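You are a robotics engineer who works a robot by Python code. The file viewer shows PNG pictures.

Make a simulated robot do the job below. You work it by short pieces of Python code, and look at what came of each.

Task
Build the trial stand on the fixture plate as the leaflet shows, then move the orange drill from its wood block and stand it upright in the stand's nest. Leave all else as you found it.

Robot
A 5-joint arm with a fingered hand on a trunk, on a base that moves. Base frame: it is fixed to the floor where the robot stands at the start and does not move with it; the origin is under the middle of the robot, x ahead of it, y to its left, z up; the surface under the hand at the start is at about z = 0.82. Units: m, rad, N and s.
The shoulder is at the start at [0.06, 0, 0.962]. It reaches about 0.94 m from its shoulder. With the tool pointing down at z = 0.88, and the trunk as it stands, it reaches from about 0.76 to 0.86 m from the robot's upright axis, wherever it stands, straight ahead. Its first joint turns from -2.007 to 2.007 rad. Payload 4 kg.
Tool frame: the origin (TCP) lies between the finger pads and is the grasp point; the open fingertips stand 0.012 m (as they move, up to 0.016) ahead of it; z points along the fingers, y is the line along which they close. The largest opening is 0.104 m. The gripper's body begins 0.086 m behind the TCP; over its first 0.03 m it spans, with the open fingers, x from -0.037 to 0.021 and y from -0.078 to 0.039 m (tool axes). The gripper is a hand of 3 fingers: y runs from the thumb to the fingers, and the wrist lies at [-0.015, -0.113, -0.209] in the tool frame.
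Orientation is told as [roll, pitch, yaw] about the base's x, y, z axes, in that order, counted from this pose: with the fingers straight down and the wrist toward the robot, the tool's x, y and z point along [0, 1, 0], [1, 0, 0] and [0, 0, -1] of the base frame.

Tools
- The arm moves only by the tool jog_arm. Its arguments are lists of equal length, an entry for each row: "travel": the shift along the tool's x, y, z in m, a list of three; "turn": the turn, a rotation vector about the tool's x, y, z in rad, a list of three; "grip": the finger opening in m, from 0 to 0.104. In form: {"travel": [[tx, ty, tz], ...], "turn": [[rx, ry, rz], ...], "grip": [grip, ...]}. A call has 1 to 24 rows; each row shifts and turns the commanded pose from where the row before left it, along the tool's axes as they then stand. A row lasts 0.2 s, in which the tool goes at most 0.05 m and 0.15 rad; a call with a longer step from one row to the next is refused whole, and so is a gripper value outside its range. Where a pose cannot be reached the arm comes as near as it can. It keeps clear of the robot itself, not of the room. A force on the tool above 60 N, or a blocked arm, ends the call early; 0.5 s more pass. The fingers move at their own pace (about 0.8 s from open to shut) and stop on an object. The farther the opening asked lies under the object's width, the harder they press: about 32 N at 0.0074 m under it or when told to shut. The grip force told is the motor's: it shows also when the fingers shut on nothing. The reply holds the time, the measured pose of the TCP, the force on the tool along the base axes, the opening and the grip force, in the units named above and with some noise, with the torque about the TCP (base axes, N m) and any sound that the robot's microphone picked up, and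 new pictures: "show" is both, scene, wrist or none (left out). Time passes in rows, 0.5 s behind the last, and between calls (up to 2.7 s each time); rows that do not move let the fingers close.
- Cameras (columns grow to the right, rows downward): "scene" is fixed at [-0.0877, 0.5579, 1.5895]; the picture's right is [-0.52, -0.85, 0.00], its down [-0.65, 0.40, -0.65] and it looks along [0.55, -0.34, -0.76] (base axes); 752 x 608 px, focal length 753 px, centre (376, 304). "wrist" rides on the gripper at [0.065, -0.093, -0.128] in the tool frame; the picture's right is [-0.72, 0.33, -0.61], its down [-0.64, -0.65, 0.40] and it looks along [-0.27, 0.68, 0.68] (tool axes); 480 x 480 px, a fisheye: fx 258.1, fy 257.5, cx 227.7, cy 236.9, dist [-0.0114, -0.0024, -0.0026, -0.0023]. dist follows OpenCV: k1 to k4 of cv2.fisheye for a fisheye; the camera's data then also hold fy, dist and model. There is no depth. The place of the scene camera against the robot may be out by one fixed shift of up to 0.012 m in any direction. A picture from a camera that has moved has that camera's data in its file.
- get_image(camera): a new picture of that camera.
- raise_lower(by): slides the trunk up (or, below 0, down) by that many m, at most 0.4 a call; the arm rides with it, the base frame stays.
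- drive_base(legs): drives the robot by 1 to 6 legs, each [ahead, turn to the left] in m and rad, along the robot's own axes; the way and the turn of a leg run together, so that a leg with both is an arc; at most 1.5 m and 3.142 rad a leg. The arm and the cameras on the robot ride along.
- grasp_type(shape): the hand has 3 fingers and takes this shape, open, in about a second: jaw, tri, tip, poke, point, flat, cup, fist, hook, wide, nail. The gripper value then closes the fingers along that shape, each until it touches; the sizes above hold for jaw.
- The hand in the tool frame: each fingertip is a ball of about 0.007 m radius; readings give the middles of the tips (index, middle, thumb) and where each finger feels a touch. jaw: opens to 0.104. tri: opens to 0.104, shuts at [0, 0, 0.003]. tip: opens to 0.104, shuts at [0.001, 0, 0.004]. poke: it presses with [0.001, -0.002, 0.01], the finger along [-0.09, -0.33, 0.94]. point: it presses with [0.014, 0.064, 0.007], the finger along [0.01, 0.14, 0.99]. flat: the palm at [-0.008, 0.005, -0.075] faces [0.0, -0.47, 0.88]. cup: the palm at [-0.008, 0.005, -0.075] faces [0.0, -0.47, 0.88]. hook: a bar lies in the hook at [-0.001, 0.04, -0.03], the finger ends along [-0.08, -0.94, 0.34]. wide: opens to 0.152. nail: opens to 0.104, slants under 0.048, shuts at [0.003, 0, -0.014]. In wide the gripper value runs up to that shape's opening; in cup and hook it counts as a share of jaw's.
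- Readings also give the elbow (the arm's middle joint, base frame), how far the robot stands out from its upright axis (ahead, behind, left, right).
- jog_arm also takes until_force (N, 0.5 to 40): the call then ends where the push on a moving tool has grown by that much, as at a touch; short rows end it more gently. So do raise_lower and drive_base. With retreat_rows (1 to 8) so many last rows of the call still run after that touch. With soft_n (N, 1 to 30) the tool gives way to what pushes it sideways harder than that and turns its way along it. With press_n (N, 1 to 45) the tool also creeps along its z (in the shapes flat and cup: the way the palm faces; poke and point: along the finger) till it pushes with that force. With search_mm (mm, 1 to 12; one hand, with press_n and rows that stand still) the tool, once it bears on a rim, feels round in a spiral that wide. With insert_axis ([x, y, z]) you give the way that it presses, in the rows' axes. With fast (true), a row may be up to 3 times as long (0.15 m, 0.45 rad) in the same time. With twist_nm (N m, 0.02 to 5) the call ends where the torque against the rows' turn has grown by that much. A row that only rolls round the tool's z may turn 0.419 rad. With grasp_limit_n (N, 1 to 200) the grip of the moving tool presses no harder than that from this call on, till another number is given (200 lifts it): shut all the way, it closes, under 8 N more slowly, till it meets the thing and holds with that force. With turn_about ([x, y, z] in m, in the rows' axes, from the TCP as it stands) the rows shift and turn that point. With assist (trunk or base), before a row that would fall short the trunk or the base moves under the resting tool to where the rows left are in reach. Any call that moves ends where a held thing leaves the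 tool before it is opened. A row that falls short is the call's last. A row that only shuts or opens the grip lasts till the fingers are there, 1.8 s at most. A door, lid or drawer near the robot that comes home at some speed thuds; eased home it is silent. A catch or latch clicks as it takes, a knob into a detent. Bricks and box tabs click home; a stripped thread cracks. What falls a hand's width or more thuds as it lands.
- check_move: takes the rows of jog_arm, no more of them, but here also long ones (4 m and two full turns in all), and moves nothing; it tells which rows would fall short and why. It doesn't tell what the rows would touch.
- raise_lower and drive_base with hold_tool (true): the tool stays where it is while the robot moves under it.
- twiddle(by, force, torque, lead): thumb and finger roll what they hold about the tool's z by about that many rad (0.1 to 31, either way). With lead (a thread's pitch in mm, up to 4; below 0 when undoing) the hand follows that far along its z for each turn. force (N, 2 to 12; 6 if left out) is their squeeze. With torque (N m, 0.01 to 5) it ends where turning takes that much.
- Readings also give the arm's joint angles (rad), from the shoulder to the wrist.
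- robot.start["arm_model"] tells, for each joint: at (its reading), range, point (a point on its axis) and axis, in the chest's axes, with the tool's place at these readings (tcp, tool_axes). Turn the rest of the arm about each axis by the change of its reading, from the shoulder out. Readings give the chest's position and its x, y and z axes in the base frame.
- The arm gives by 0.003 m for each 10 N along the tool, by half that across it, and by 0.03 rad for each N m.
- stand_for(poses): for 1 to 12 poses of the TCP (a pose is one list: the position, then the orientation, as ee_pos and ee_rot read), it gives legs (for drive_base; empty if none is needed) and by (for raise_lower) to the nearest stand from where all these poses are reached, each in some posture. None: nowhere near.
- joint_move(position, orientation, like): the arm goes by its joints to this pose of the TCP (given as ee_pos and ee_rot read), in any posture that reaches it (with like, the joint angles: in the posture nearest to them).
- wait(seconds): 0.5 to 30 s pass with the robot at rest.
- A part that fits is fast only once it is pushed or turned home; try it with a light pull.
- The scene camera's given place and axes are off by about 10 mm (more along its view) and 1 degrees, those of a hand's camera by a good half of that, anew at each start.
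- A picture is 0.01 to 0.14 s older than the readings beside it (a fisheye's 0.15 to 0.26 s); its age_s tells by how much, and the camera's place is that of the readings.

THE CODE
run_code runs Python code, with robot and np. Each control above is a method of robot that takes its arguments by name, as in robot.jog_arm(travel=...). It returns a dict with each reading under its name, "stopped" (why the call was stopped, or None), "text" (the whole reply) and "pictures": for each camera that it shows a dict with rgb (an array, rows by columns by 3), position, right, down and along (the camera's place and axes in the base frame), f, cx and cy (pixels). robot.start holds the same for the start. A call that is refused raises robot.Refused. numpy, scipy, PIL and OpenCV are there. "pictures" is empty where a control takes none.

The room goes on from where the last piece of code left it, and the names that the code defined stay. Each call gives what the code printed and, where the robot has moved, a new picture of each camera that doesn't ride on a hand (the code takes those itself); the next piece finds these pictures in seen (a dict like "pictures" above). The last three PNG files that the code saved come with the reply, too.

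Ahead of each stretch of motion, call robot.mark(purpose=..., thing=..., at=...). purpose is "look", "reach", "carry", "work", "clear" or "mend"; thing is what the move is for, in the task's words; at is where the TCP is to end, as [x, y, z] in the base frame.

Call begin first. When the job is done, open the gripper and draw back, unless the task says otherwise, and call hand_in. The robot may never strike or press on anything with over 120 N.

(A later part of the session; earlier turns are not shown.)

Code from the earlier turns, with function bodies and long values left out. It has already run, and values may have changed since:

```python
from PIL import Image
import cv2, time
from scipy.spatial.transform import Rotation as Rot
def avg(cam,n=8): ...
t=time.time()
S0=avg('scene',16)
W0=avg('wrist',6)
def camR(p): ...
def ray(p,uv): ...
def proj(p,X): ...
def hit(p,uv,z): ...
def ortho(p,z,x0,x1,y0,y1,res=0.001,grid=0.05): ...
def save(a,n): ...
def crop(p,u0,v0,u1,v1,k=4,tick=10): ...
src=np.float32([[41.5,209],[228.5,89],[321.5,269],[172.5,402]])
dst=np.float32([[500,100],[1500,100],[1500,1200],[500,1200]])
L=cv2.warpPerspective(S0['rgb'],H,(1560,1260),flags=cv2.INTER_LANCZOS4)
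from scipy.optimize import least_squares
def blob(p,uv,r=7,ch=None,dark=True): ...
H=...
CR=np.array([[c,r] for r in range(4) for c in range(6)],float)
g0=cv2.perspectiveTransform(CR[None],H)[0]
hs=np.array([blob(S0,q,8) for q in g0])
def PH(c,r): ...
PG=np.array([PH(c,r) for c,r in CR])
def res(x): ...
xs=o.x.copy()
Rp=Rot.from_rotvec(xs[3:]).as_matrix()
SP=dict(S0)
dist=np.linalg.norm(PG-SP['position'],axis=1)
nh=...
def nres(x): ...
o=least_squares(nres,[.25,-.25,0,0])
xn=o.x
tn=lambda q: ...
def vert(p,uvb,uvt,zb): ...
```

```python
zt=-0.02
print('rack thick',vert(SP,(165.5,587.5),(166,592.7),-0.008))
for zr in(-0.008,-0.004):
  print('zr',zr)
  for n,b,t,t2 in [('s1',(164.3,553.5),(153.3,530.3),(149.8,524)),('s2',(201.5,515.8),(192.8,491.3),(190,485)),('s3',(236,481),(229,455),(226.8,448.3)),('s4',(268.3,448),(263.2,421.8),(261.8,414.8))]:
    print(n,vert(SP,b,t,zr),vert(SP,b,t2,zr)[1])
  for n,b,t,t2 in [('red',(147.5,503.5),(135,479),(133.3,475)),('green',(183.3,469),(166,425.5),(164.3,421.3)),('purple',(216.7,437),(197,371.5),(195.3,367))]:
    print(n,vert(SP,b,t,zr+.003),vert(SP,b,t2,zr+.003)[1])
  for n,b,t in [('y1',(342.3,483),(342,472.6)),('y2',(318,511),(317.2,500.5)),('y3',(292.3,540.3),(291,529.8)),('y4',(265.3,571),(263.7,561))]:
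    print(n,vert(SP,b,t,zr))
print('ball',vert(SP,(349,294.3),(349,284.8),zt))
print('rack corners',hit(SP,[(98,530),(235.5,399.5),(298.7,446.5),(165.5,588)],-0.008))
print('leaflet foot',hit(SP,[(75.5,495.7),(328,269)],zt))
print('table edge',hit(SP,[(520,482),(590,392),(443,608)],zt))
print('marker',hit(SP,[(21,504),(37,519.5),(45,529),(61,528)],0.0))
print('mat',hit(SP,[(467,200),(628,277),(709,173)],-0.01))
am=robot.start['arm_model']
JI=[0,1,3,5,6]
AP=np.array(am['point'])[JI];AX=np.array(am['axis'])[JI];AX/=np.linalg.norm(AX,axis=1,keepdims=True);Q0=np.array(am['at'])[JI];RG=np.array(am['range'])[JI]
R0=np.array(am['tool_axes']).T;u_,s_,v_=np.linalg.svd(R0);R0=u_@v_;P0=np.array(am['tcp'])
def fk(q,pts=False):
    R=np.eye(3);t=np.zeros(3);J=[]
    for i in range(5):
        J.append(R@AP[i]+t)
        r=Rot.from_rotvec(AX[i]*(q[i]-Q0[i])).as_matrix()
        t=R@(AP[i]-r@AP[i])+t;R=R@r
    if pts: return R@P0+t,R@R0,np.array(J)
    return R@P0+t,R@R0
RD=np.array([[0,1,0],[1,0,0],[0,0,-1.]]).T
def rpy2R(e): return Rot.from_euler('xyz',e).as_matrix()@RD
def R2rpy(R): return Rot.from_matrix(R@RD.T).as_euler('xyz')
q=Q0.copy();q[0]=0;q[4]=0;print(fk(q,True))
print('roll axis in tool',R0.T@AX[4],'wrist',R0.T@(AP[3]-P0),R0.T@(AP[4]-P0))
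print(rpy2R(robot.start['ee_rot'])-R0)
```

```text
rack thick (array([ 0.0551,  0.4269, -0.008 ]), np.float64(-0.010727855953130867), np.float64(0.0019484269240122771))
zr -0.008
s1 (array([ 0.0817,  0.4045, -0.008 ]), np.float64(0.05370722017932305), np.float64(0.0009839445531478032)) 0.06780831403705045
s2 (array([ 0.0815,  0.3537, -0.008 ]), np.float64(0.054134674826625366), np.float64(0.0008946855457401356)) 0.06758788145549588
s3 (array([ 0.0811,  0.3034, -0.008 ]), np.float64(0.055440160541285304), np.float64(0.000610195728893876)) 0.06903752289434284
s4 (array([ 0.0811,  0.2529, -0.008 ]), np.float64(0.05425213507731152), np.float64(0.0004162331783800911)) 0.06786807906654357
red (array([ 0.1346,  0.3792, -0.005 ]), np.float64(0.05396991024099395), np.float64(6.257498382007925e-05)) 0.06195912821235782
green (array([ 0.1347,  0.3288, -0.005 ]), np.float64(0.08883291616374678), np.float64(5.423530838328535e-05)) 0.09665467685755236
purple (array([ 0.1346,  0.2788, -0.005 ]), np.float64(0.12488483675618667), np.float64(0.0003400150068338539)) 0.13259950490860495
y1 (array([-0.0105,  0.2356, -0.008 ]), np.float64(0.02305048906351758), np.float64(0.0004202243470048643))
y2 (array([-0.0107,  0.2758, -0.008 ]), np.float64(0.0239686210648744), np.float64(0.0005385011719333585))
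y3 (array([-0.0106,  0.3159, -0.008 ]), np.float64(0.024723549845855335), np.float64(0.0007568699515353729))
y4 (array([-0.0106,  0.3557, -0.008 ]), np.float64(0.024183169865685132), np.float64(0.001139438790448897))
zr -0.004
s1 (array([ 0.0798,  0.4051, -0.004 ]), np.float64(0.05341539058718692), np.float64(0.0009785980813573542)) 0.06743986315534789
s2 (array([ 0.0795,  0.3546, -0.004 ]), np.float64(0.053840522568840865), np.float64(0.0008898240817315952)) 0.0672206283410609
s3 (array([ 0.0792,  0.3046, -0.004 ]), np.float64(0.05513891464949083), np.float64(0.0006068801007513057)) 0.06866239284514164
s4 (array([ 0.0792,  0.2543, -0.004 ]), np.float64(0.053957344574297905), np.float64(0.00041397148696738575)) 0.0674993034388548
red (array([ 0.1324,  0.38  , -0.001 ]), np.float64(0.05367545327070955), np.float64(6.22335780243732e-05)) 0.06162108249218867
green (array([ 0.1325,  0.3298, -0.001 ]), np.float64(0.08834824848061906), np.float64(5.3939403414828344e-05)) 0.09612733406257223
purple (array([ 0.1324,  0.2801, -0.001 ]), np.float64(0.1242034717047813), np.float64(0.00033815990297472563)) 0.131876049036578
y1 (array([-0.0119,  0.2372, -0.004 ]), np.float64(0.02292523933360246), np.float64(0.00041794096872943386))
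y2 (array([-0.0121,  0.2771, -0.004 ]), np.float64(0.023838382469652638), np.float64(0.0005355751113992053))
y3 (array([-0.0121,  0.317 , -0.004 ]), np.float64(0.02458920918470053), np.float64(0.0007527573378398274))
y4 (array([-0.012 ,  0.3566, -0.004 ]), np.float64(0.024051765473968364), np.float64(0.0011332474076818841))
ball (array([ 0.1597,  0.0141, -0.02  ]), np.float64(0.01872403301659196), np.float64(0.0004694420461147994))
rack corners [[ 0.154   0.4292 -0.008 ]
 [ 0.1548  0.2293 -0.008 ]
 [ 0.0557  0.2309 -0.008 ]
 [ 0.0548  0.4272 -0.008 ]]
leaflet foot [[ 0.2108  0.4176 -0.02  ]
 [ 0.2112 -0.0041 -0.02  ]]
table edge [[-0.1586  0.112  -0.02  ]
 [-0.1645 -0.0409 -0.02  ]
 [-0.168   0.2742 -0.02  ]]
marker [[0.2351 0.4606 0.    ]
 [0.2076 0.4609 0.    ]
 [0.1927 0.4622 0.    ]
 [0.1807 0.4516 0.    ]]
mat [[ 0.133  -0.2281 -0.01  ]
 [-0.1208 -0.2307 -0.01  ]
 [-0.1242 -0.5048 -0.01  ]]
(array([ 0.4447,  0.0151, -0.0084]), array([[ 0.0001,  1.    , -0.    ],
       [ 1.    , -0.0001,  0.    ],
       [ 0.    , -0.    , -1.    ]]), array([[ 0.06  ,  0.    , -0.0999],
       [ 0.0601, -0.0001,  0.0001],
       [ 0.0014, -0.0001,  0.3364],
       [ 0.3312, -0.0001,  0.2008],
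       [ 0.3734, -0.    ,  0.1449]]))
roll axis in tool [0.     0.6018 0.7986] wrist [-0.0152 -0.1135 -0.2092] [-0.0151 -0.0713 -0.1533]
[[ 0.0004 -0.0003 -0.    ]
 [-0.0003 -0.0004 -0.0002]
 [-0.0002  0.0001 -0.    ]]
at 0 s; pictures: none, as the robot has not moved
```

```python
def tri(obs):
    A=np.zeros((3,3));b=np.zeros(3);L=[]
    for p,uv in obs:
        d=ray(p,uv)[0];M=np.eye(3)-np.outer(d,d);A+=M;b+=M@p['position'];L.append((M,p['position']))
    X=np.linalg.solve(A,b);return X,[round(float(np.linalg.norm(M@(X-c))),4) for M,c in L]
toP=lambda X:(np.array(X)-xs[:3])@Rp
for n,a,b in [('nest nr',nh[2,:2],(73.3,100.7)),('nest fr',nh[1,:2],(71.3,64)),('block top nl',(671,193),(182,303)),('block bot nl',(661,218),(150,316)),('block top fl',(535,136),(93,115)),('block bot fl',(529,177),(75,164)),('mat nl',(628,277),(43,374)),('mat fl',(467,200),(2,144)),('drill rear low',(690,67),(343,165)),('drill rear top',(712,17),(410,117))]:
    X,e=tri([(S0,a),(W0,b)]);print(n,X,toP(X),e)
print('legs',toP(hit(S0,[(604,405),(630,372)],0)))
for z in(0,0.2,.45,.7):print('frame',z,toP(hit(W0,[(277,443),(400,445),(365,388)],z))[:,:2].ravel())
print('chest',hit(S0,[(565,515),(640,420),(720,378),(620,608)],0.86))
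print('base',hit(S0,[(478,590),(497,560),(560,527)],0.25))
save(crop(W0,0,0,480,480,2,20),'w0.png');save(crop(S0,500,0,752,230,4),'c1.png')
```

```text
nest nr [ 0.639  -0.0656  0.8643] [ 0.1886 -0.3291  0.0063] [0.0033, 0.0033]
nest fr [ 0.7346 -0.0311  0.8621] [ 0.2902 -0.3308  0.0042] [0.0035, 0.0035]
block top nl [ 0.387  -0.2119  0.8838] [-0.099  -0.3761  0.026 ] [0.0075, 0.0075]
block bot nl [ 0.3777 -0.1926  0.8542] [-0.1008 -0.355  -0.0038] [0.0091, 0.0091]
block top fl [ 0.5445 -0.0977  0.9239] [ 0.0888 -0.3253  0.0659] [0.0009, 0.0009]
block bot fl [ 0.5389 -0.0957  0.8546] [ 0.0843 -0.3216 -0.0034] [0.0001, 0.0001]
mat nl [ 0.3238 -0.0875  0.84  ] [-0.1138 -0.2376 -0.0184] [0.0055, 0.0055]
mat fl [0.5561 0.0045 0.8417] [ 0.136  -0.2342 -0.0166] [0.0006, 0.0006]
drill rear low [ 0.4419 -0.2424  1.0444] [-0.0586 -0.4236  0.1867] [0.0033, 0.0033]
drill rear top [ 0.4517 -0.2595  1.1047] [-0.0555 -0.4428  0.2471] [0.0068, 0.0068]
legs [[-0.093  -0.6487 -0.8568]
 [-0.1005 -0.7809 -0.8563]]
frame 0 [-1.094  -1.0534 -3.2436 -2.7978 -1.5946 -2.2634]
frame 0.2 [-0.9094 -0.9055 -2.6622 -2.3278 -1.3177 -1.892 ]
frame 0.45 [-0.6788 -0.7205 -1.9355 -1.7403 -0.9715 -1.4279]
frame 0.7 [-0.4481 -0.5356 -1.2087 -1.1528 -0.6253 -0.9637]
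chest [[ 0.0977  0.2162  0.86  ]
 [ 0.1404  0.0693  0.86  ]
 [ 0.1333 -0.0518  0.86  ]
 [-0.0012  0.2337  0.86  ]]
base [[ 0.2254  0.1543  0.25  ]
 [ 0.2508  0.0927  0.25  ]
 [ 0.2393 -0.0458  0.25  ]]
at 0 s; pictures: w0.png, c1.png
```

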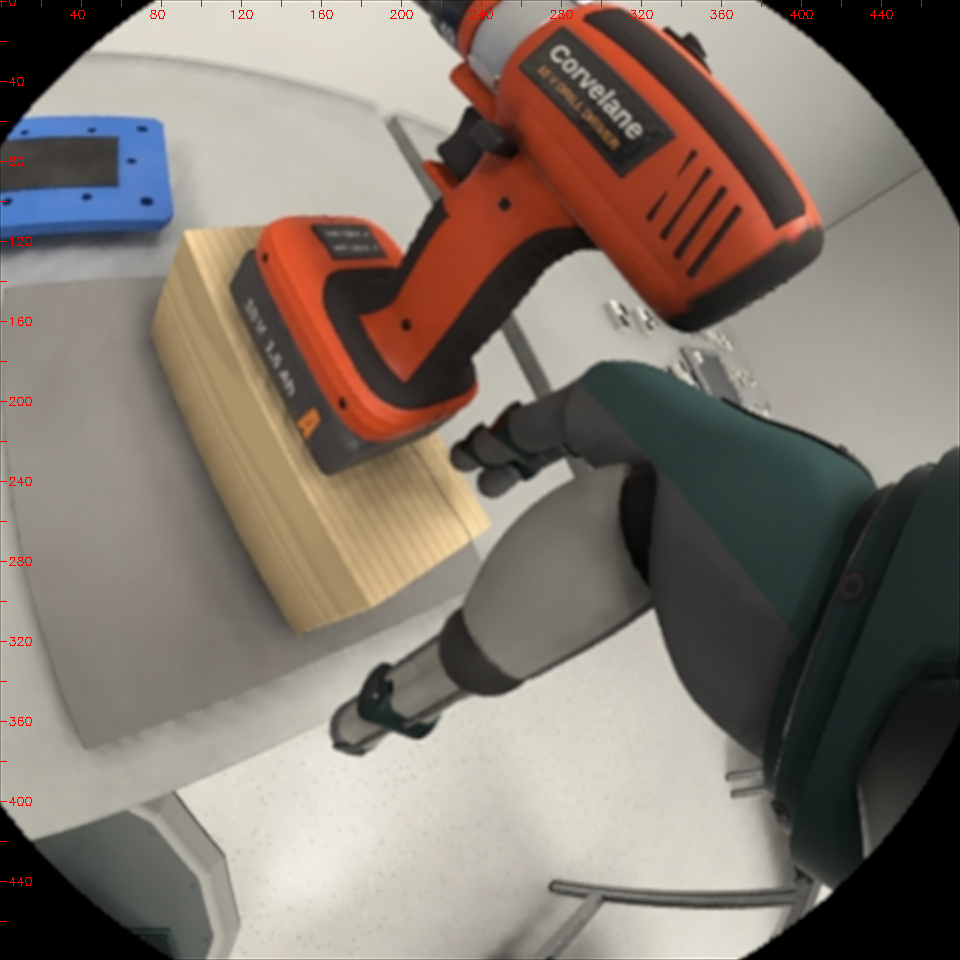

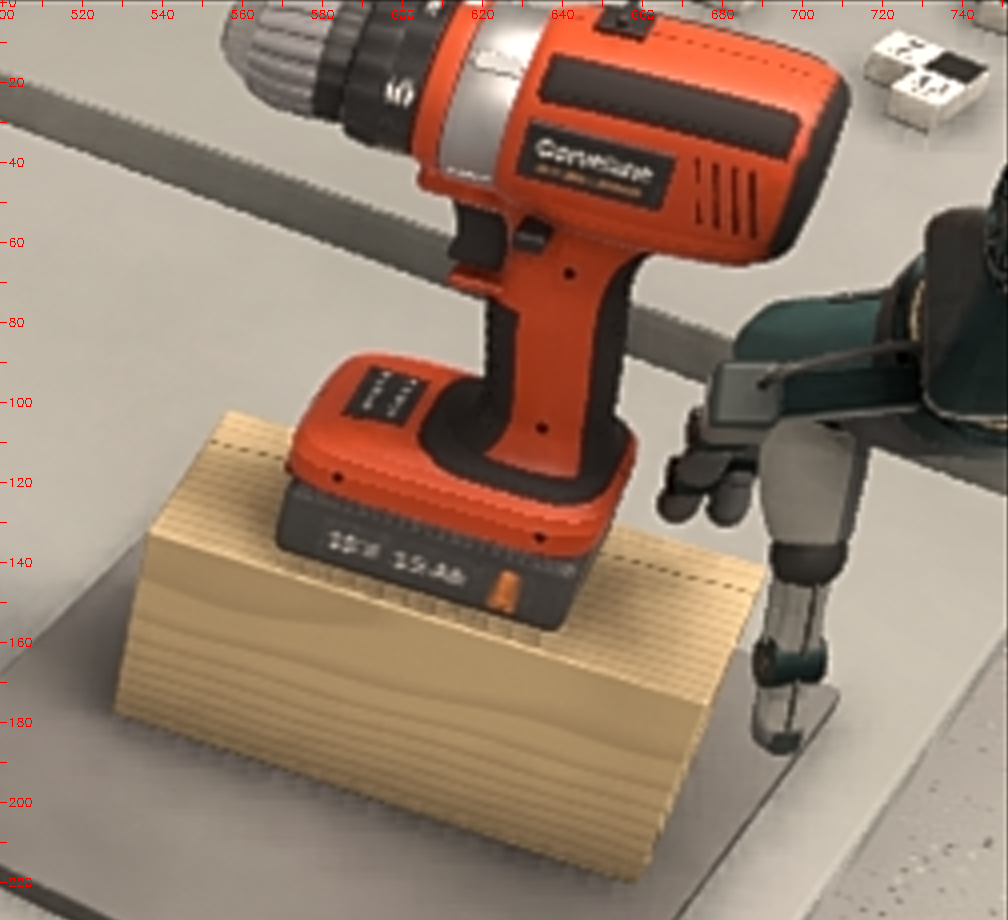

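```python
A_T=R0.T@AX[4];W_T=R0.T@(AP[3]-P0)
last=robot.start
def upd(r):
    global last
    last=r;return r
def pose(r=None):
    r=r or last;return np.array(r['ee_pos'],float),rpy2R(r['ee_rot'])
def shoulder(r=None):
    r=r or last;return np.array(r['chest position'])+np.array(r['chest axes']).T@np.array([0.06,0,0])
Rz=lambda a:Rot.from_rotvec([0,0,a]).as_matrix()
UP0=np.array([0,0,-1.])
def UP(lean=0,eps=0):
    b,e=np.radians(lean),np.radians(eps)
    return np.array([np.sin(b)*np.cos(e),-np.sin(e),-np.cos(b)*np.cos(e)])
def Rtilt(up):
    up=up/np.linalg.norm(up);h=A_T-(A_T@up)*up;h/=np.linalg.norm(h)
    return np.stack([h,np.cross(up,h),up],0)
def manif(p,up,sh=None):
    sh=shoulder() if sh is None else sh
    Rt=Rtilt(up);w=Rt@W_T;d=np.array(p)[:2]-sh[:2];r=np.linalg.norm(d)
    return Rz(np.arctan2(d[1],d[0])-np.arcsin(-w[1]/r))@Rt
def ik(p,up,sh=None):
    sh=shoulder() if sh is None else sh
    R=manif(p,up,sh);w=p+R@W_T-sh;r=np.hypot(w[0],w[1]);D=np.hypot(r,w[2]);L1,L2=.3414,.3566
    if D>L1+L2: return None
    el=np.degrees(np.arctan2(w[2],r)+np.arccos((L1**2+D**2-L2**2)/(2*L1*D)))
    return dict(D=round(D,3),upper=round(el,1),ok=bool(D>0.27 and el<101.5))
PLT=np.array([xs[0],xs[1],xs[2],0.3635])   # plate pose x,y,z,yaw in base frame
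toB=lambda X:np.array(X,float)@Rz(PLT[3]).T+PLT[:3]
toP=lambda X:(np.array(X,float)-PLT[:3])@Rz(PLT[3])
def plan(wps,grip=None,ups=None,v=0.22,acc=0.45,blend=0.04,vend=None,gspan=(0,0.7),vs=None):
    p0,Rc=pose();P=[p0]+[np.array(w,float) for w in wps];u0=Rc.T@np.array([0,0,1.])
    if ups is None: ups=UPC
    U=[u0]+([np.array(ups)]*len(wps) if np.ndim(ups)==1 else [np.array(u) for u in ups])
    V=[v]*len(wps) if vs is None else vs
    Z=[np.r_[p,u,0] for p,u in zip(P,U)];pts=[];vv=[];cur=Z[0]
    bl=[blend]*len(wps) if np.ndim(blend)==0 else blend
    def line(a,b,vl):
        n=max(2,int((np.linalg.norm((b-a)[:3])+.2*np.linalg.norm((b-a)[3:6]))/0.001))
        for t in np.linspace(0,1,n,endpoint=False):pts.append(a+(b-a)*t);vv.append(vl)
    for i in range(1,len(Z)-1):
        l1=np.linalg.norm(P[i]-P[i-1])+1e-9;l2=np.linalg.norm(P[i+1]-P[i])+1e-9
        a=Z[i]+(Z[i-1]-Z[i])*min(bl[i-1]/l1,.5);b=Z[i]+(Z[i+1]-Z[i])*min(bl[i-1]/l2,.5)
        line(cur,a,V[i-1])
        for t in np.linspace(0,1,40,endpoint=False):pts.append((1-t)**2*a+2*t*(1-t)*Z[i]+t*t*b);vv.append(V[i-1]*(1-t)+V[i]*t)
        cur=b
    line(cur,Z[-1],V[-1]);pts.append(Z[-1]);vv.append(V[-1]);pts=np.array(pts);vv=np.array(vv)
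    sh=shoulder();Rs=Rot.from_matrix([manif(z[:3],z[3:6],sh) for z in pts])
    ds=np.maximum(np.linalg.norm(np.diff(pts[:,:3],axis=0),axis=1),(Rs[:-1].inv()*Rs[1:]).magnitude()*0.35)+1e-7
    sp=vv.copy();sp[0]=min(0.03,sp[0]);sp[-1]=min(vend or 0.02,sp[-1])
    for i in range(1,len(sp)):sp[i]=min(sp[i],np.sqrt(sp[i-1]**2+2*acc*ds[i-1]))
    for i in range(len(sp)-2,-1,-1):sp[i]=min(sp[i],np.sqrt(sp[i+1]**2+2*acc*ds[i]))
    T=np.r_[0,np.cumsum(ds/((sp[1:]+sp[:-1])/2))];n=max(1,int(np.ceil(T[-1]/0.2)))
    tr=[];tu=[];gr=[];pc=p0;g1=GC if grip is None else grip
    for k in range(1,n+1):
        z=np.array([np.interp(T[-1]*k/n,T,pts[:,j]) for j in range(6)]);R=manif(z[:3],z[3:6],sh)
        tr.append((Rc.T@(z[:3]-pc)).tolist());tu.append(Rot.from_matrix(Rc.T@R).as_rotvec().tolist());pc=z[:3];Rc=R
        f=np.clip((k/n-gspan[0])/(gspan[1]-gspan[0]),0,1);gr.append(float(GC+(g1-GC)*f))
    return dict(travel=tr,turn=tu,grip=gr)
UPC=UP0;GC=0.104
def brief(r):
    p,R=pose(r)
    print('t',r['time_s'],'P',toP(p),'up',R.T@[0,0,1],'F',r['wrist_force'],'T',r['ft_torque'],'w',r['gripper_width'],r['grip_force'],'stop',r['stopped'])
    known=('time_s','ee_pos','ee_rot','wrist_force','ft_torque','gripper_width','grip_force','shape','fingertips','joint angles','elbow','trunk travel','robot x','stands out','chest ')
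    for l in r['text'].split('\n'):
        if l.strip() and not l.startswith(known): print('   |',l)
def run(rows,**kw):
    global GC
    n=len(rows['grip'])
    for i in range(0,n,24):
        r=upd(robot.jog_arm(**{k:v[i:i+24] for k,v in rows.items()},**kw));GC=rows['grip'][min(n,i+24)-1]
        if r['stopped']:break
    brief(r);return r
def mark(pu,th,at): robot.mark(purpose=pu,thing=th,at=[round(float(a),4) for a in at])
def tipsB(r=None):
    r=r or last;p,R=pose(r);return np.array(r['fingertips'])@R.T+p
print(proj(S0,tipsB()),proj(W0,tipsB()))
R_start=last
mark('reach','black standoff',toB([0.08,0.404,0.04]))
r=upd(robot.drive_base(legs=[[-0.12,0]]));print(r['text']);print(toP(shoulder()))
```

```text
[[660.6847 130.1861]
 [672.1773 130.2949]
 [683.5991 185.3737]] [[241.7779 228.4435]
 [255.4294 240.2313]
 [188.6913 366.0778]]
time_s: 1.3
ee_pos: [0.2678, -0.2015, 0.9525]
ee_rot: [0.005, 0.0, -0.599]
wrist_force: [0.3, 0.1, -1.0]
ft_torque: [0.0, 0.03, -0.01]
gripper_width: 0.1036
grip_force: 0.1
shape: jaw
fingertips: [[0.0055, 0.0582, 0.0029], [-0.0109, 0.0599, 0.0037], [-0.0004, -0.0589, 0.002]]
joint angles: [0.59, -0.283, 0.0, 2.349, 0.0, 0.429, 0.009]
elbow: [-0.1099, 0.0326, 1.2977]
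trunk travel left (down, up): [-0.475, 0.515]
robot x, y, heading: [-0.1192, -0.0015, -0.003]
stands out: [0.452, 0.286, 0.326, 0.326]
chest position: [-0.1193, 0.0013, 0.9626]
chest axes: [[1.0, -0.0029, -0.0011], [0.0029, 1.0, 0.0], [0.0011, 0.0, 1.0]]
[-0.4404 -0.0185  0.1032]
at 1 s; pictures: scene
```

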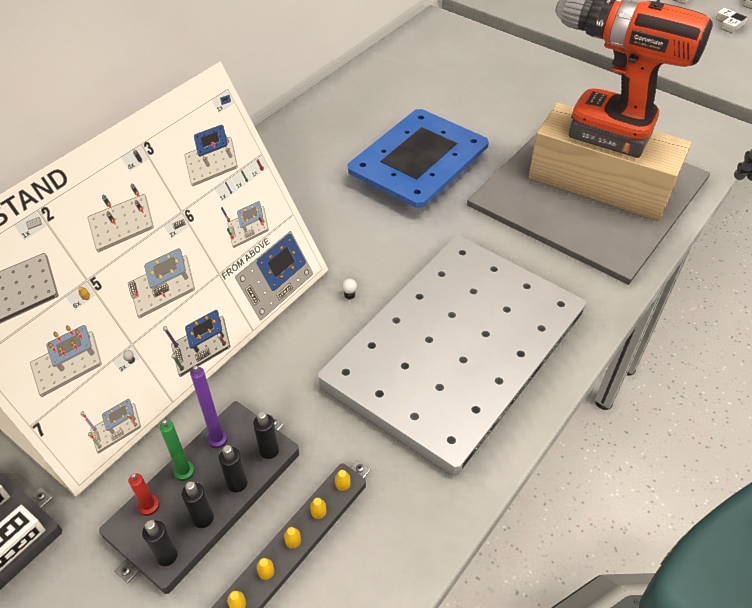

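```python
VW=[]
def snap(n=6,sc=0):
    time.sleep(0.0)
    robot.get_image(camera='wrist')
    p=avg('wrist',n);p['r']=last
    if sc:p['S']=avg('scene',sc)
    VW.append(p);return p
W0['r']=R_start;W0['S']=S0;VW.append(W0)
W1=snap(6)
tgt=toB([-0.035,-0.07,0.09]);print(ik(tgt,UP0))
rows=plan([toB([-0.08,-0.22,0.10]),tgt],grip=0.075,blend=0.1,gspan=(0,1))
print(len(rows['grip']),robot.check_move(**rows)['text'])
run(rows)
W2=snap(8,3)
save(crop(W1,0,0,480,480,2,20),'w1.png');save(crop(W2,0,0,480,480,2,20),'w2.png')
```

```text
{'D': np.float64(0.354), 'upper': np.float64(95.3), 'ok': True}
10 every row is in reach
fingertips at the last pose, as now bent (base frame): [[0.393, 0.114, 0.947], [0.398, 0.097, 0.946], [0.28, 0.085, 0.948]]
t 3.7 P [-0.034  -0.0701  0.0915] up [-0.001  0.006 -1.   ] F [0.6, 0.2, 0.4] T [0.0, 0.03, -0.02] w 0.0741 0.1 stop None
   | joints allow a turn about the tool's z of: [0.0, 0.0]
at 4 s; pictures: scene, w1.png, w2.png
```

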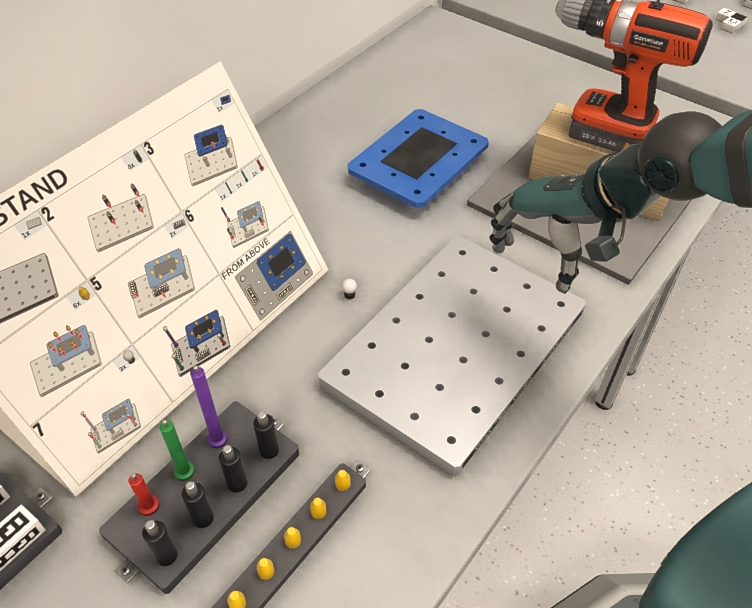

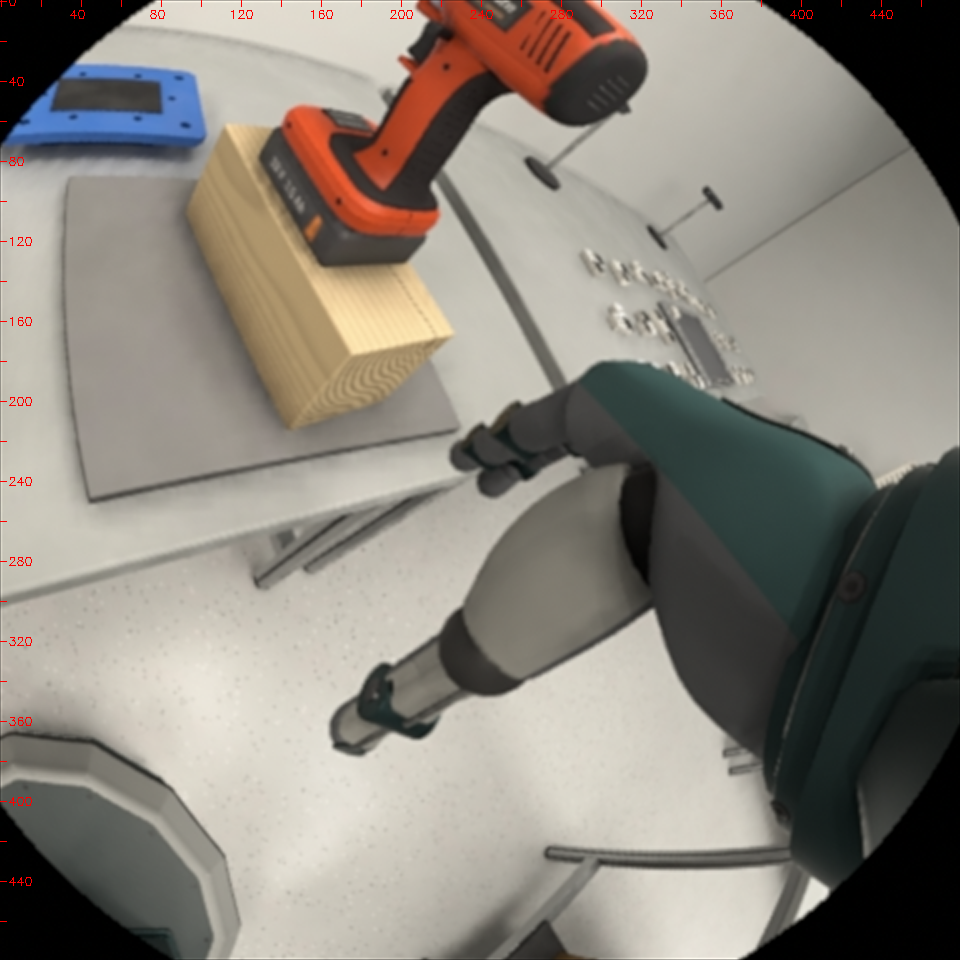

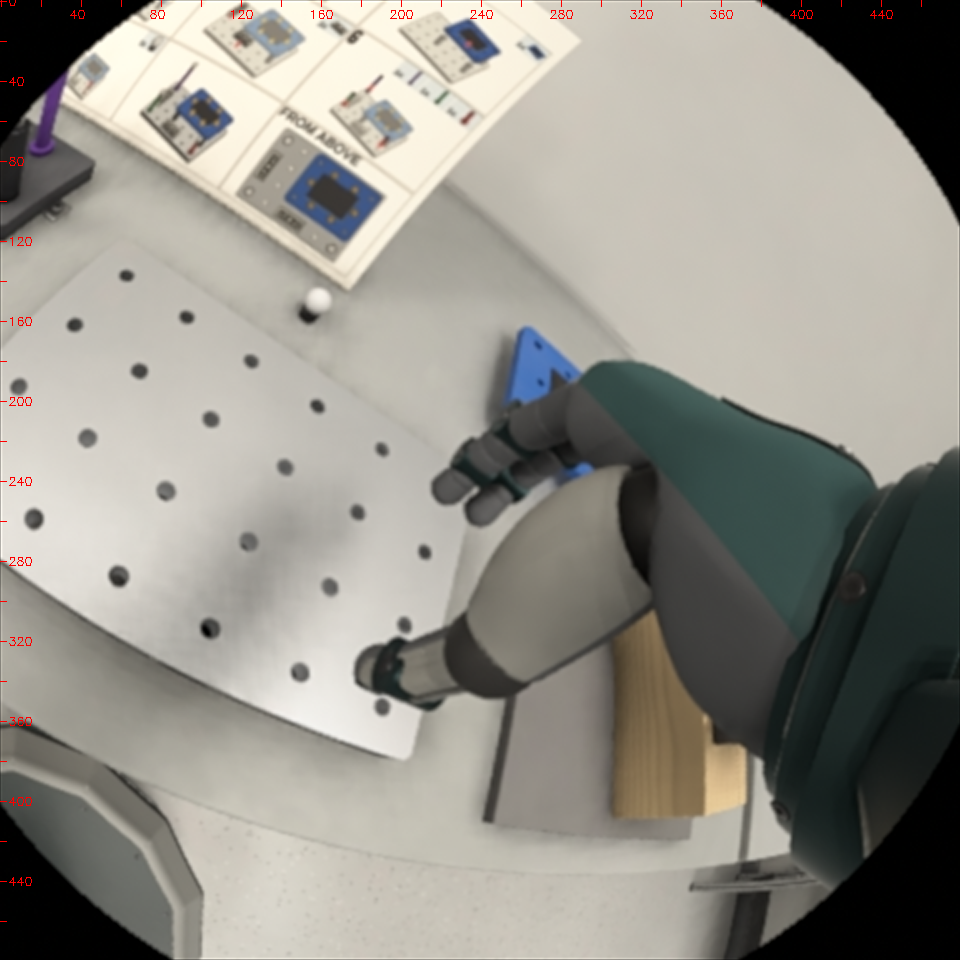

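```python
def withpose(p,x):
    q=dict(p);R=Rot.from_rotvec(x[3:6]).as_matrix()@camR(p);q['position']=p['position']+x[:3];q['right'],q['down'],q['along']=R.T;return q
obs={(0,0):(63,137.5),(1,0):(93,158),(2,0):(125.3,180.3),(3,0):(158.5,203),(4,0):(190.5,224.5),(0,1):(37,162),(1,1):(69.5,185.3),(2,1):(105.3,209.5),(3,1):(142.5,233.5),(4,1):(178.5,256),(5,1):(212,275.7),(1,2):(43.5,218.7),(2,2):(83,245.3),(3,2):(124,270.5),(4,2):(164.7,293.3),(1,3):(16.7,259),(2,3):(59,288),(3,3):(104.7,314),(4,3):(150,336)}
Xp=np.array([PH(*k) for k in obs]);uv=np.array([blob(W2,v,7.5)[:2] for v in obs.values()])
o=least_squares(lambda x:(proj(withpose(W2,x),toB(Xp))-uv).ravel(),np.zeros(6));print(o.x,np.std(o.fun));print(o.fun.reshape(-1,2).T.round(2))
W2['holes']=(Xp,uv)
tgt=toB([0.0,0.17,0.11])
rows=plan([tgt],grip=0.036,gspan=(0,1))
run(rows)
W3=snap(8,4)
save(crop(W3,0,0,480,480,2,20),'w1.png');save(crop(W3['S'],300,230,560,440,4),'c1.png')
```

```text
[-0.0131 -0.0025  0.0252 -0.0208  0.0089 -0.0137] 0.07467096593149229
[[-0.06 -0.06  0.05  0.1   0.11 -0.05 -0.03  0.01 -0.01  0.1  -0.08 -0.06 -0.05 -0.04  0.01 -0.1   0.07  0.1  -0.04]
 [-0.08 -0.04  0.09  0.04  0.06  0.03 -0.01  0.06  0.06  0.03  0.06  0.11 -0.04 -0.12  0.07  0.07 -0.14 -0.12 -0.12]]
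t 5.7 P [-0.0006  0.1695  0.1095] up [ 0.001 -0.007 -1.   ] F [-0.5, -0.6, 0.3] T [0.01, 0.0, -0.02] w 0.0348 0.0 stop None
   | joints allow a turn about the tool's z of: [0.0, 0.0]
at 6 s; pictures: scene, w1.png, c1.png
```

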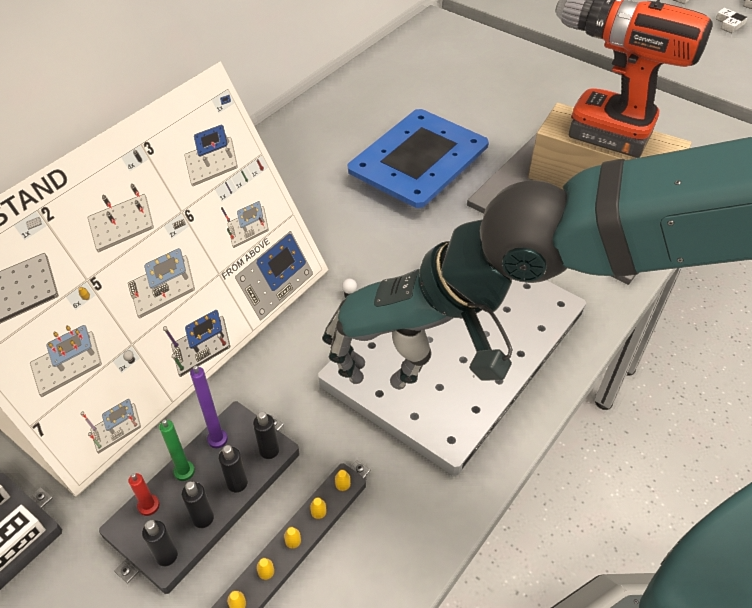

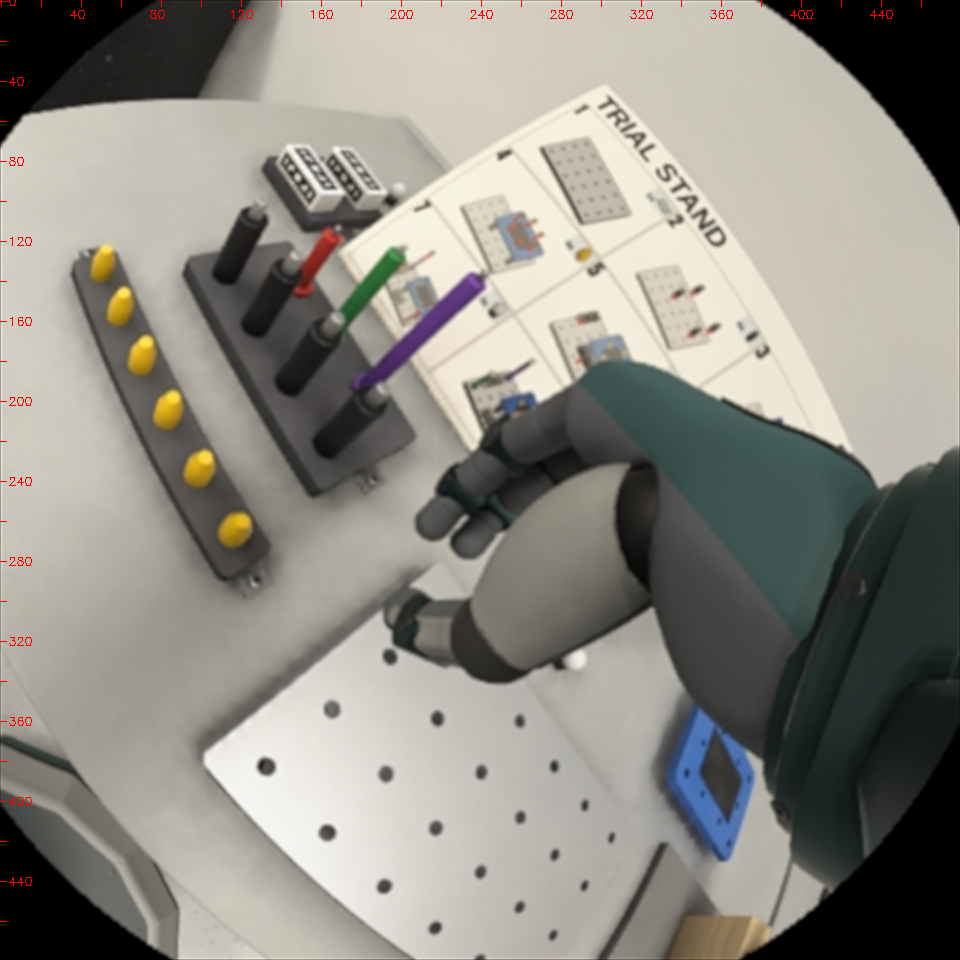

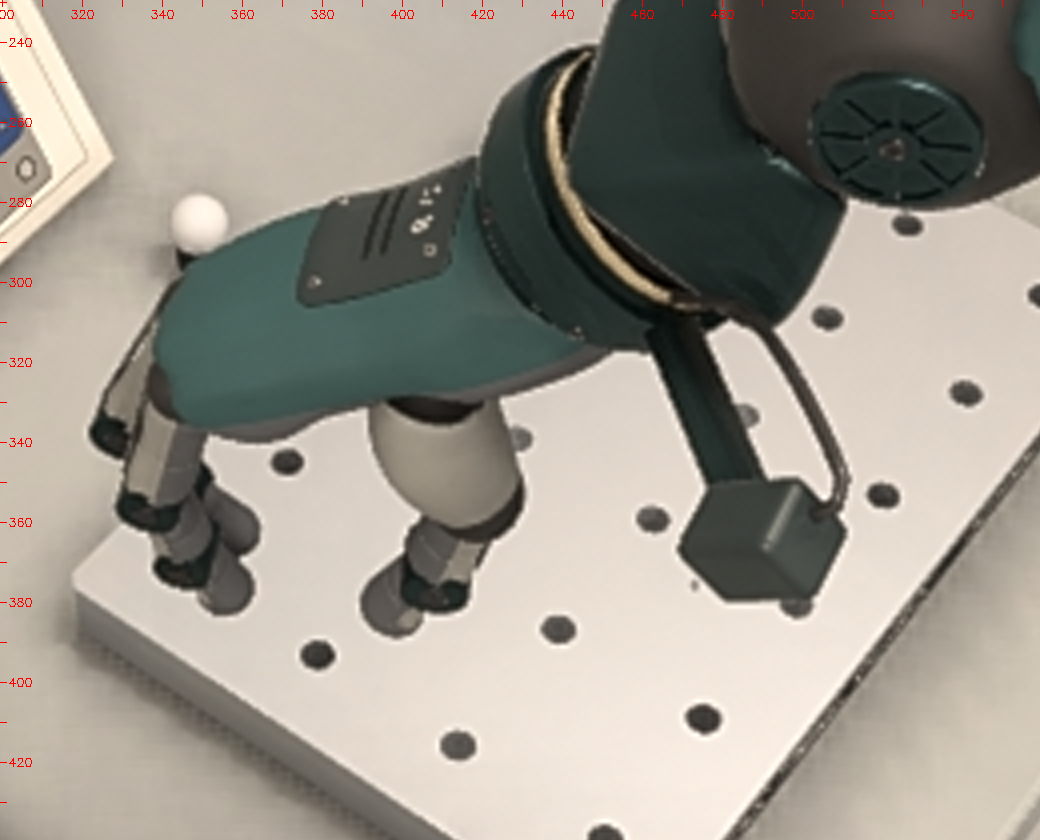

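```python
def hcat(l):
    h=max(a.shape[0] for a in l);return np.hstack([np.pad(a,((0,h-a.shape[0]),(0,6),(0,0))) for a in l])
def circ(o,u0,v0,k,c,r,col=(0,255,0)):
    cv2.circle(o,(int(round((c[0]-u0+.5)*k*16-8)),int(round((c[1]-v0+.5)*k*16-8))),int(r*k*16),col,1,cv2.LINE_AA,4)
def tipview(p,r,uvs,k,pad=18):
    T=tipsB(r);d=np.linalg.norm(T-p['position'],axis=1);uvs=np.array(uvs)
    u0,v0=np.floor(uvs.min(0)-pad);u1,v1=uvs.max(0)+pad;o=crop(p,u0,v0,u1,v1,k)
    for c,dd,rr in zip(uvs,d,(.0072,.0072,.0079)):circ(o,u0,v0,k,c,rr*p['f']/dd)
    return o
TW3=[(217.2,260.8),(234.5,269.8),(204,306)];TS3=[(356.3,376.5),(357.6,361.9),(396.9,381.3)]
TW2=[(224.5,243.3),(240.6,254.3),(189,334)];TS2=[(499,247.5),(508,240),(564,286.5)]
print(W3['r']['fingertips'],W2['r']['fingertips'])
save(hcat([tipview(W3,W3['r'],TW3,8),tipview(W2,W2['r'],TW2,6)]),'c1.png')
save(hcat([tipview(W3['S'],W3['r'],TS3,8,12),tipview(W2['S'],W2['r'],TS2,8,12)]),'c2.png')
save(crop(W3,110,40,230,130,8),'c3.png')
```

```text
[[0.0057, 0.0236, 0.0038], [-0.0106, 0.0258, 0.0036], [0.0002, -0.0226, 0.0022]] [[0.0061, 0.0439, 0.004], [-0.011, 0.0438, 0.0043], [-0.0007, -0.0455, 0.0027]]
at 6 s; pictures: c1.png, c2.png, c3.png
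```

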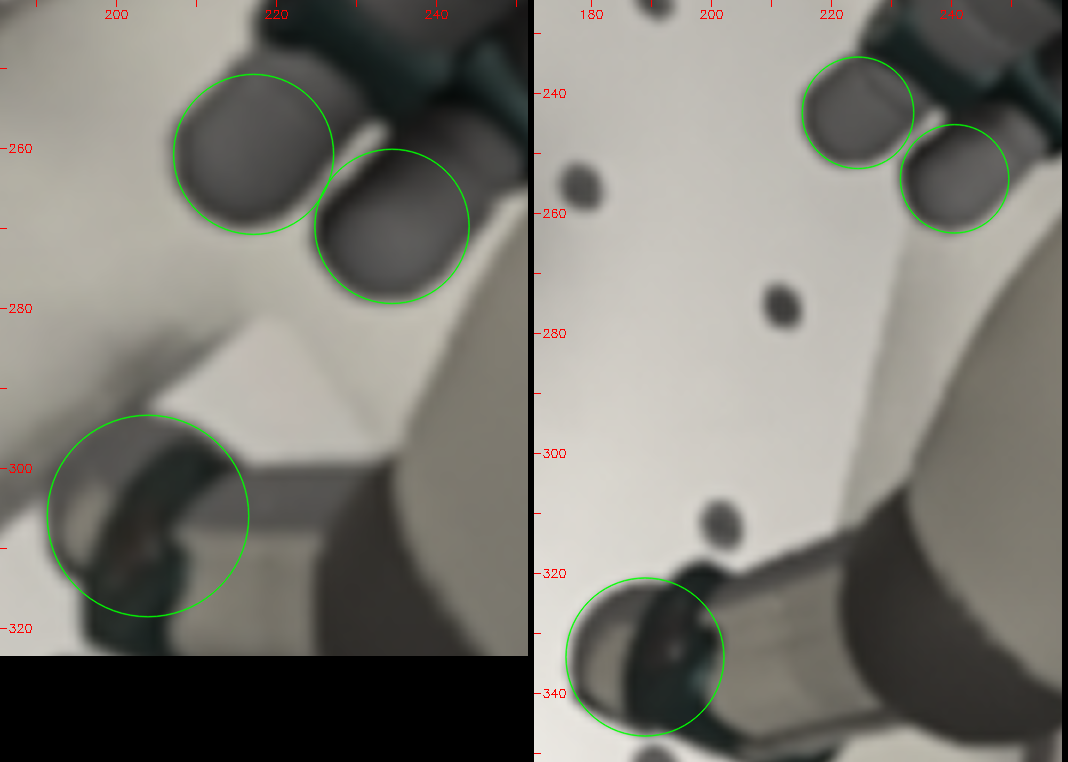

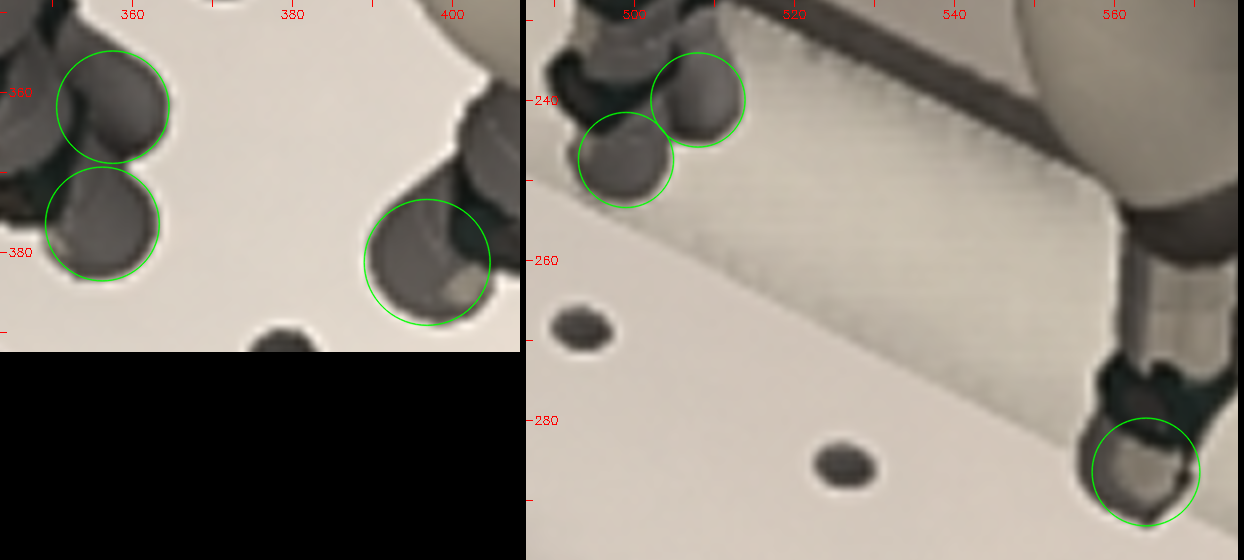

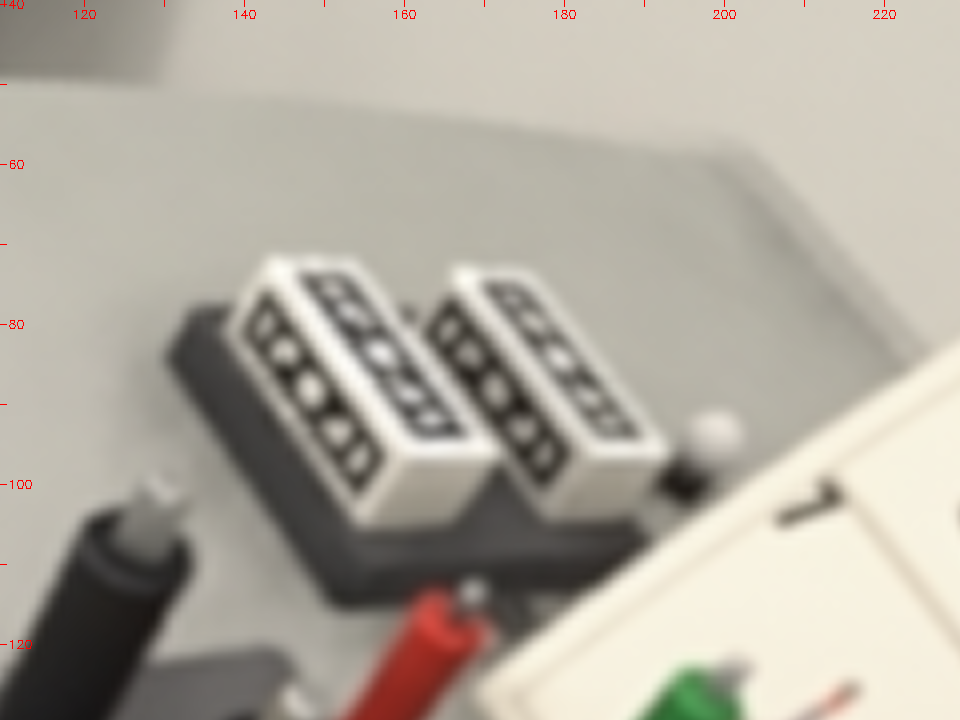

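```python
for i in range(3):
    p=robot.get_image(camera='wrist')['pictures']['wrist'];print(p['position'],p['right'],p['along'])
for w in VW:
    p,R=pose(w['r']);print(R.T@(w['position']-p),(R.T@camR(w)).T.ravel())
def findholes(p,X,dia=0.010,minc=25,maxd=3.0,ch=None):
    Xs=[];U=[]
    for x in X:
        q=proj(p,x);d=np.linalg.norm(x-p['position']);rp=dia/2*p['f']/d
        if not(10<q[0]<p['rgb'].shape[1]-10 and 10<q[1]<p['rgb'].shape[0]-10):continue
        if p.get('model') and np.hypot(q[0]-p['cx'],q[1]-p['cy'])>262:continue
        b=blob(p,q,rp*1.25+2,ch)
        if b is None or b[3]<minc or np.linalg.norm(b[:2]-q)>maxd or not(0.6*rp<b[2]<1.2*rp):continue
        Xs.append(x);U.append(b[:2])
    return np.array(Xs),np.array(U)
obs={(0,3):(133,383),(0,2):(166,354.5),(0,1):(195,328),(1,3):(163.5,416),(1,2):(193,387),(1,1):(218.5,359),(2,3):(192,443),(2,2):(217.7,414),(2,1):(240.5,386),(2,0):(260,360),(3,3):(217.5,463.5),(3,2):(240,436),(3,1):(260,408.5),(3,0):(277,383),(4,2):(259.5,453.5),(4,1):(277.3,427.3),(4,0):(292.3,402.5),(5,1):(292,442.7)}
Xp=np.array([PH(*k) for k in obs]);uv=np.array([blob(W3,v,6.5)[:2] for v in obs.values()]);W3['holes']=(Xp,uv)
for w in (W2,W3):
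    Xp,uv=w['holes'];o=least_squares(lambda x:(proj(withpose(w,x),toB(Xp))-uv).ravel(),np.zeros(6));print(o.x,np.std(o.fun), camR(w).T@o.x[:3],camR(w).T@o.x[3:])
```

```text
[0.1741 0.3199 1.0986] [ 0.7275 -0.3119  0.6112] [ 0.6839  0.257  -0.6828]
[0.1741 0.3199 1.0986] [ 0.7275 -0.3119  0.6112] [ 0.6839  0.257  -0.6828]
[0.1741 0.3199 1.0986] [ 0.7275 -0.3119  0.6112] [ 0.6839  0.257  -0.6828]
[ 0.0657 -0.0939 -0.13  ] [-0.7192  0.3266 -0.6133 -0.6411 -0.6524  0.4043 -0.268   0.6839  0.6786]
[ 0.0657 -0.0915 -0.1281] [-0.7196  0.3264 -0.6128 -0.6403 -0.6533  0.404  -0.2685  0.6832  0.6791]
[ 0.0637 -0.0927 -0.1299] [-0.7207  0.3285 -0.6104 -0.6395 -0.6549  0.4027 -0.2674  0.6805  0.6822]
[ 0.0648 -0.0918 -0.1291] [-0.7196  0.3241 -0.6142 -0.6395 -0.654   0.4042 -0.2707  0.6836  0.6778]
[-0.0131 -0.0025  0.0252 -0.0208  0.0089 -0.0137] 0.07467096593149229 [ 0.0111 -0.0016 -0.0262] [-0.0237  0.0095 -0.007 ]
[-0.0143 -0.002   0.0225 -0.0135 -0.0079 -0.0126] 0.1055355782655154 [ 0.0039 -0.0064 -0.0256] [-0.0151  0.013  -0.0026]
at 6 s; pictures: none, as the robot has not moved
```

```python
MT=np.mean([pose(w['r'])[1].T@(w['position']-pose(w['r'])[0]) for w in VW],0);MT=np.array([0.065,-0.0928,-0.1284])
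MR=Rot.from_matrix([pose(w['r'])[1].T@camR(w) for w in VW]).mean().as_matrix()
def toolof(w):
    R=Rot.from_matrix(camR(w)).as_matrix()@MR.T;return w['position']-R@MT,R
W2['tw']=[(224.5,243.3),(240.6,254.3),(189.6,334.2)];W3['tw']=TW3
W2['ts']=[(498.5,247.3),(507.8,240),(562.3,286)];W3['ts']=[(356.1,376.7),(357.6,361.9),(397.2,381.2)]
W0['ts']=[(668.7,125.5),(681.3,126.2),(693.7,182)];W0['tw']=[(232.5,228),(246.3,239.8),(178.5,364)]
NH=np.array([[.05,.075,0],[.05,-.075,0],[-.05,-.075,0],[-.05,.075,0]])+[xn[0],xn[1],0.01]
W0['holes']=(NH[1:3],np.array([blob(W0,q,4.5,2)[:2] for q in[(71.3,64),(73.3,100.7)]]))
W1['holes']=(NH[1:3],np.array([blob(W1,q,4,2)[:2] for q in[(89.5,39),(92.7,62.7)]]))
def wcam(w,he,dt=None,intr=None):
    p,R=toolof(w)
    if dt is not None: p=p+dt[:3];R=R@Rot.from_rotvec(dt[3:]).as_matrix()
    Rc=R@Rot.from_rotvec(he[3:]).as_matrix()@MR;q=dict(w);q['position']=p+R@(MT+he[:3]);q['right'],q['down'],q['along']=Rc.T
    if intr is not None:q['f']=w['f']*(1+intr[0]);q['fy']=w['fy']*(1+intr[0]);q['cx']=w['cx']+intr[1];q['cy']=w['cy']+intr[2];q['dist']=w['dist']+[intr[3],0,0,0]
    return q,p,R
def bundle(views,sp=0.0005,sr=0.002,si=1,verbose=True):
    def res(x,det=False):
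        pl=x[:4];he=x[4:10];intr=x[10:14];sc=x[14];so=x[15:21];E=[];D={}
        B=lambda X:(np.array(X)*(1+sc))@Rz(pl[3]).T+pl[:3]
        sb=withpose(S0,so)
        E.append((proj(sb,B(PG))-hs[:,:2]).ravel()/0.05);D['scene']=E[-1].std()*.05
        for i,w in enumerate(views):
            dt=x[21+6*i:27+6*i];q,p,R=wcam(w,he,dt,intr)
            if 'holes' in w:
                s=0.08 if len(w['holes'][0])>4 else 0.3
                E.append((proj(q,B(w['holes'][0]))-w['holes'][1]).ravel()/s);D['h%d'%i]=np.sqrt((E[-1]**2).mean())*s
            T=np.array(w['r']['fingertips'])@R.T+p
            if 'tw' in w:E.append((proj(q,T)-w['tw']).ravel()/1.2);D['tw%d'%i]=E[-1]*1.2
            if 'ts' in w:E.append((proj(sb,T)-w['ts']).ravel()/0.8);D['ts%d'%i]=E[-1]*.8
            E.append(dt/np.r_[[sp]*3,[sr]*3])
        E+= [he/np.r_[[.005]*3,[.012]*3],intr/np.array([.005,1,1,.005])/si,[sc/1e-5],so/np.r_[[.02]*3,[.02]*3]]
        return D if det else np.concatenate(E)
    x0=np.zeros(21+6*len(views));x0[:4]=PLT
    o=least_squares(res,x0,x_scale=np.r_[[.001]*11,1,1,[.001]*(len(x0)-13)]);x=o.x
    if verbose:
        print('cost',o.cost,'plate',x[:4],'\nhe',x[4:10],'intr',x[10:15],'\nscene',x[15:21]);print(x[21:].reshape(-1,6))
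        for k,v in res(x,True).items():print(k,np.round(v,2),end='; ')
        print()
    return x
x=bundle(VW,si=1e-3);x=bundle(VW)
```

```text
cost 172.483114678053 plate [0.3555 0.1774 0.8485 0.364 ] 
he [ 0.0016 -0.004  -0.0136  0.0059 -0.014   0.0098] intr [-0.  0.  0. -0. -0.] 
scene [ 0.0084  0.0048 -0.0127 -0.0034 -0.0015  0.0005]
[[ 0.0002  0.0001  0.0006 -0.0002  0.0008 -0.0021]
 [ 0.0002  0.0004  0.0005 -0.0021  0.0037 -0.0025]
 [-0.0001 -0.0021  0.0003  0.0056 -0.0047  0.0034]
 [-0.0003  0.0016 -0.0013 -0.003  -0.0002  0.0022]]
scene 0.03; h0 0.12; tw0 [-0.42  0.88 -1.    0.26  0.97 -5.47]; ts0 [ 0.44  1.12 -0.55  0.54 -0.32  0.19]; h1 0.2; h2 0.08; tw2 [ 0.78 -3.19 -1.   -1.09 -1.84  6.55]; ts2 [ 0.91 -1.35  1.17 -0.78  1.49 -2.45]; h3 0.11; tw3 [-0.08 -2.8  -1.33 -1.31 -3.4   5.06]; ts3 [-2.86 -0.96 -1.56  0.42  2.59  0.09]; 
cost 162.05612376348603 plate [0.3554 0.1776 0.8487 0.3642] 
he [ 0.0014 -0.0038 -0.0129  0.0074 -0.0181  0.0136] intr [-0.0016  0.5727  1.4316 -0.0016 -0.    ] 
scene [ 0.0083  0.0048 -0.0125 -0.0034 -0.0015  0.0008]
[[ 0.0003  0.0001  0.0005 -0.      0.0003 -0.0016]
 [ 0.0002  0.0003  0.0004 -0.0018  0.003  -0.0015]
 [-0.0003 -0.002   0.0003  0.0045 -0.0046  0.0031]
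 [-0.0002  0.0016 -0.0013 -0.0023  0.0008  0.0011]]
scene 0.03; h0 0.09; tw0 [-0.38  0.74 -0.95  0.16  1.01 -5.37]; ts0 [ 0.52  1.2  -0.47  0.62 -0.3   0.25]; h1 0.15; h2 0.07; tw2 [ 0.81 -3.33 -0.95 -1.19 -1.81  6.61]; ts2 [ 0.94 -1.22  1.2  -0.65  1.51 -2.25]; h3 0.11; tw3 [-0.05 -2.93 -1.28 -1.4  -3.37  5.03]; ts3 [-2.81 -1.01 -1.52  0.39  2.63 -0.  ];
at 6 s; pictures: none, as the robot has not moved
```

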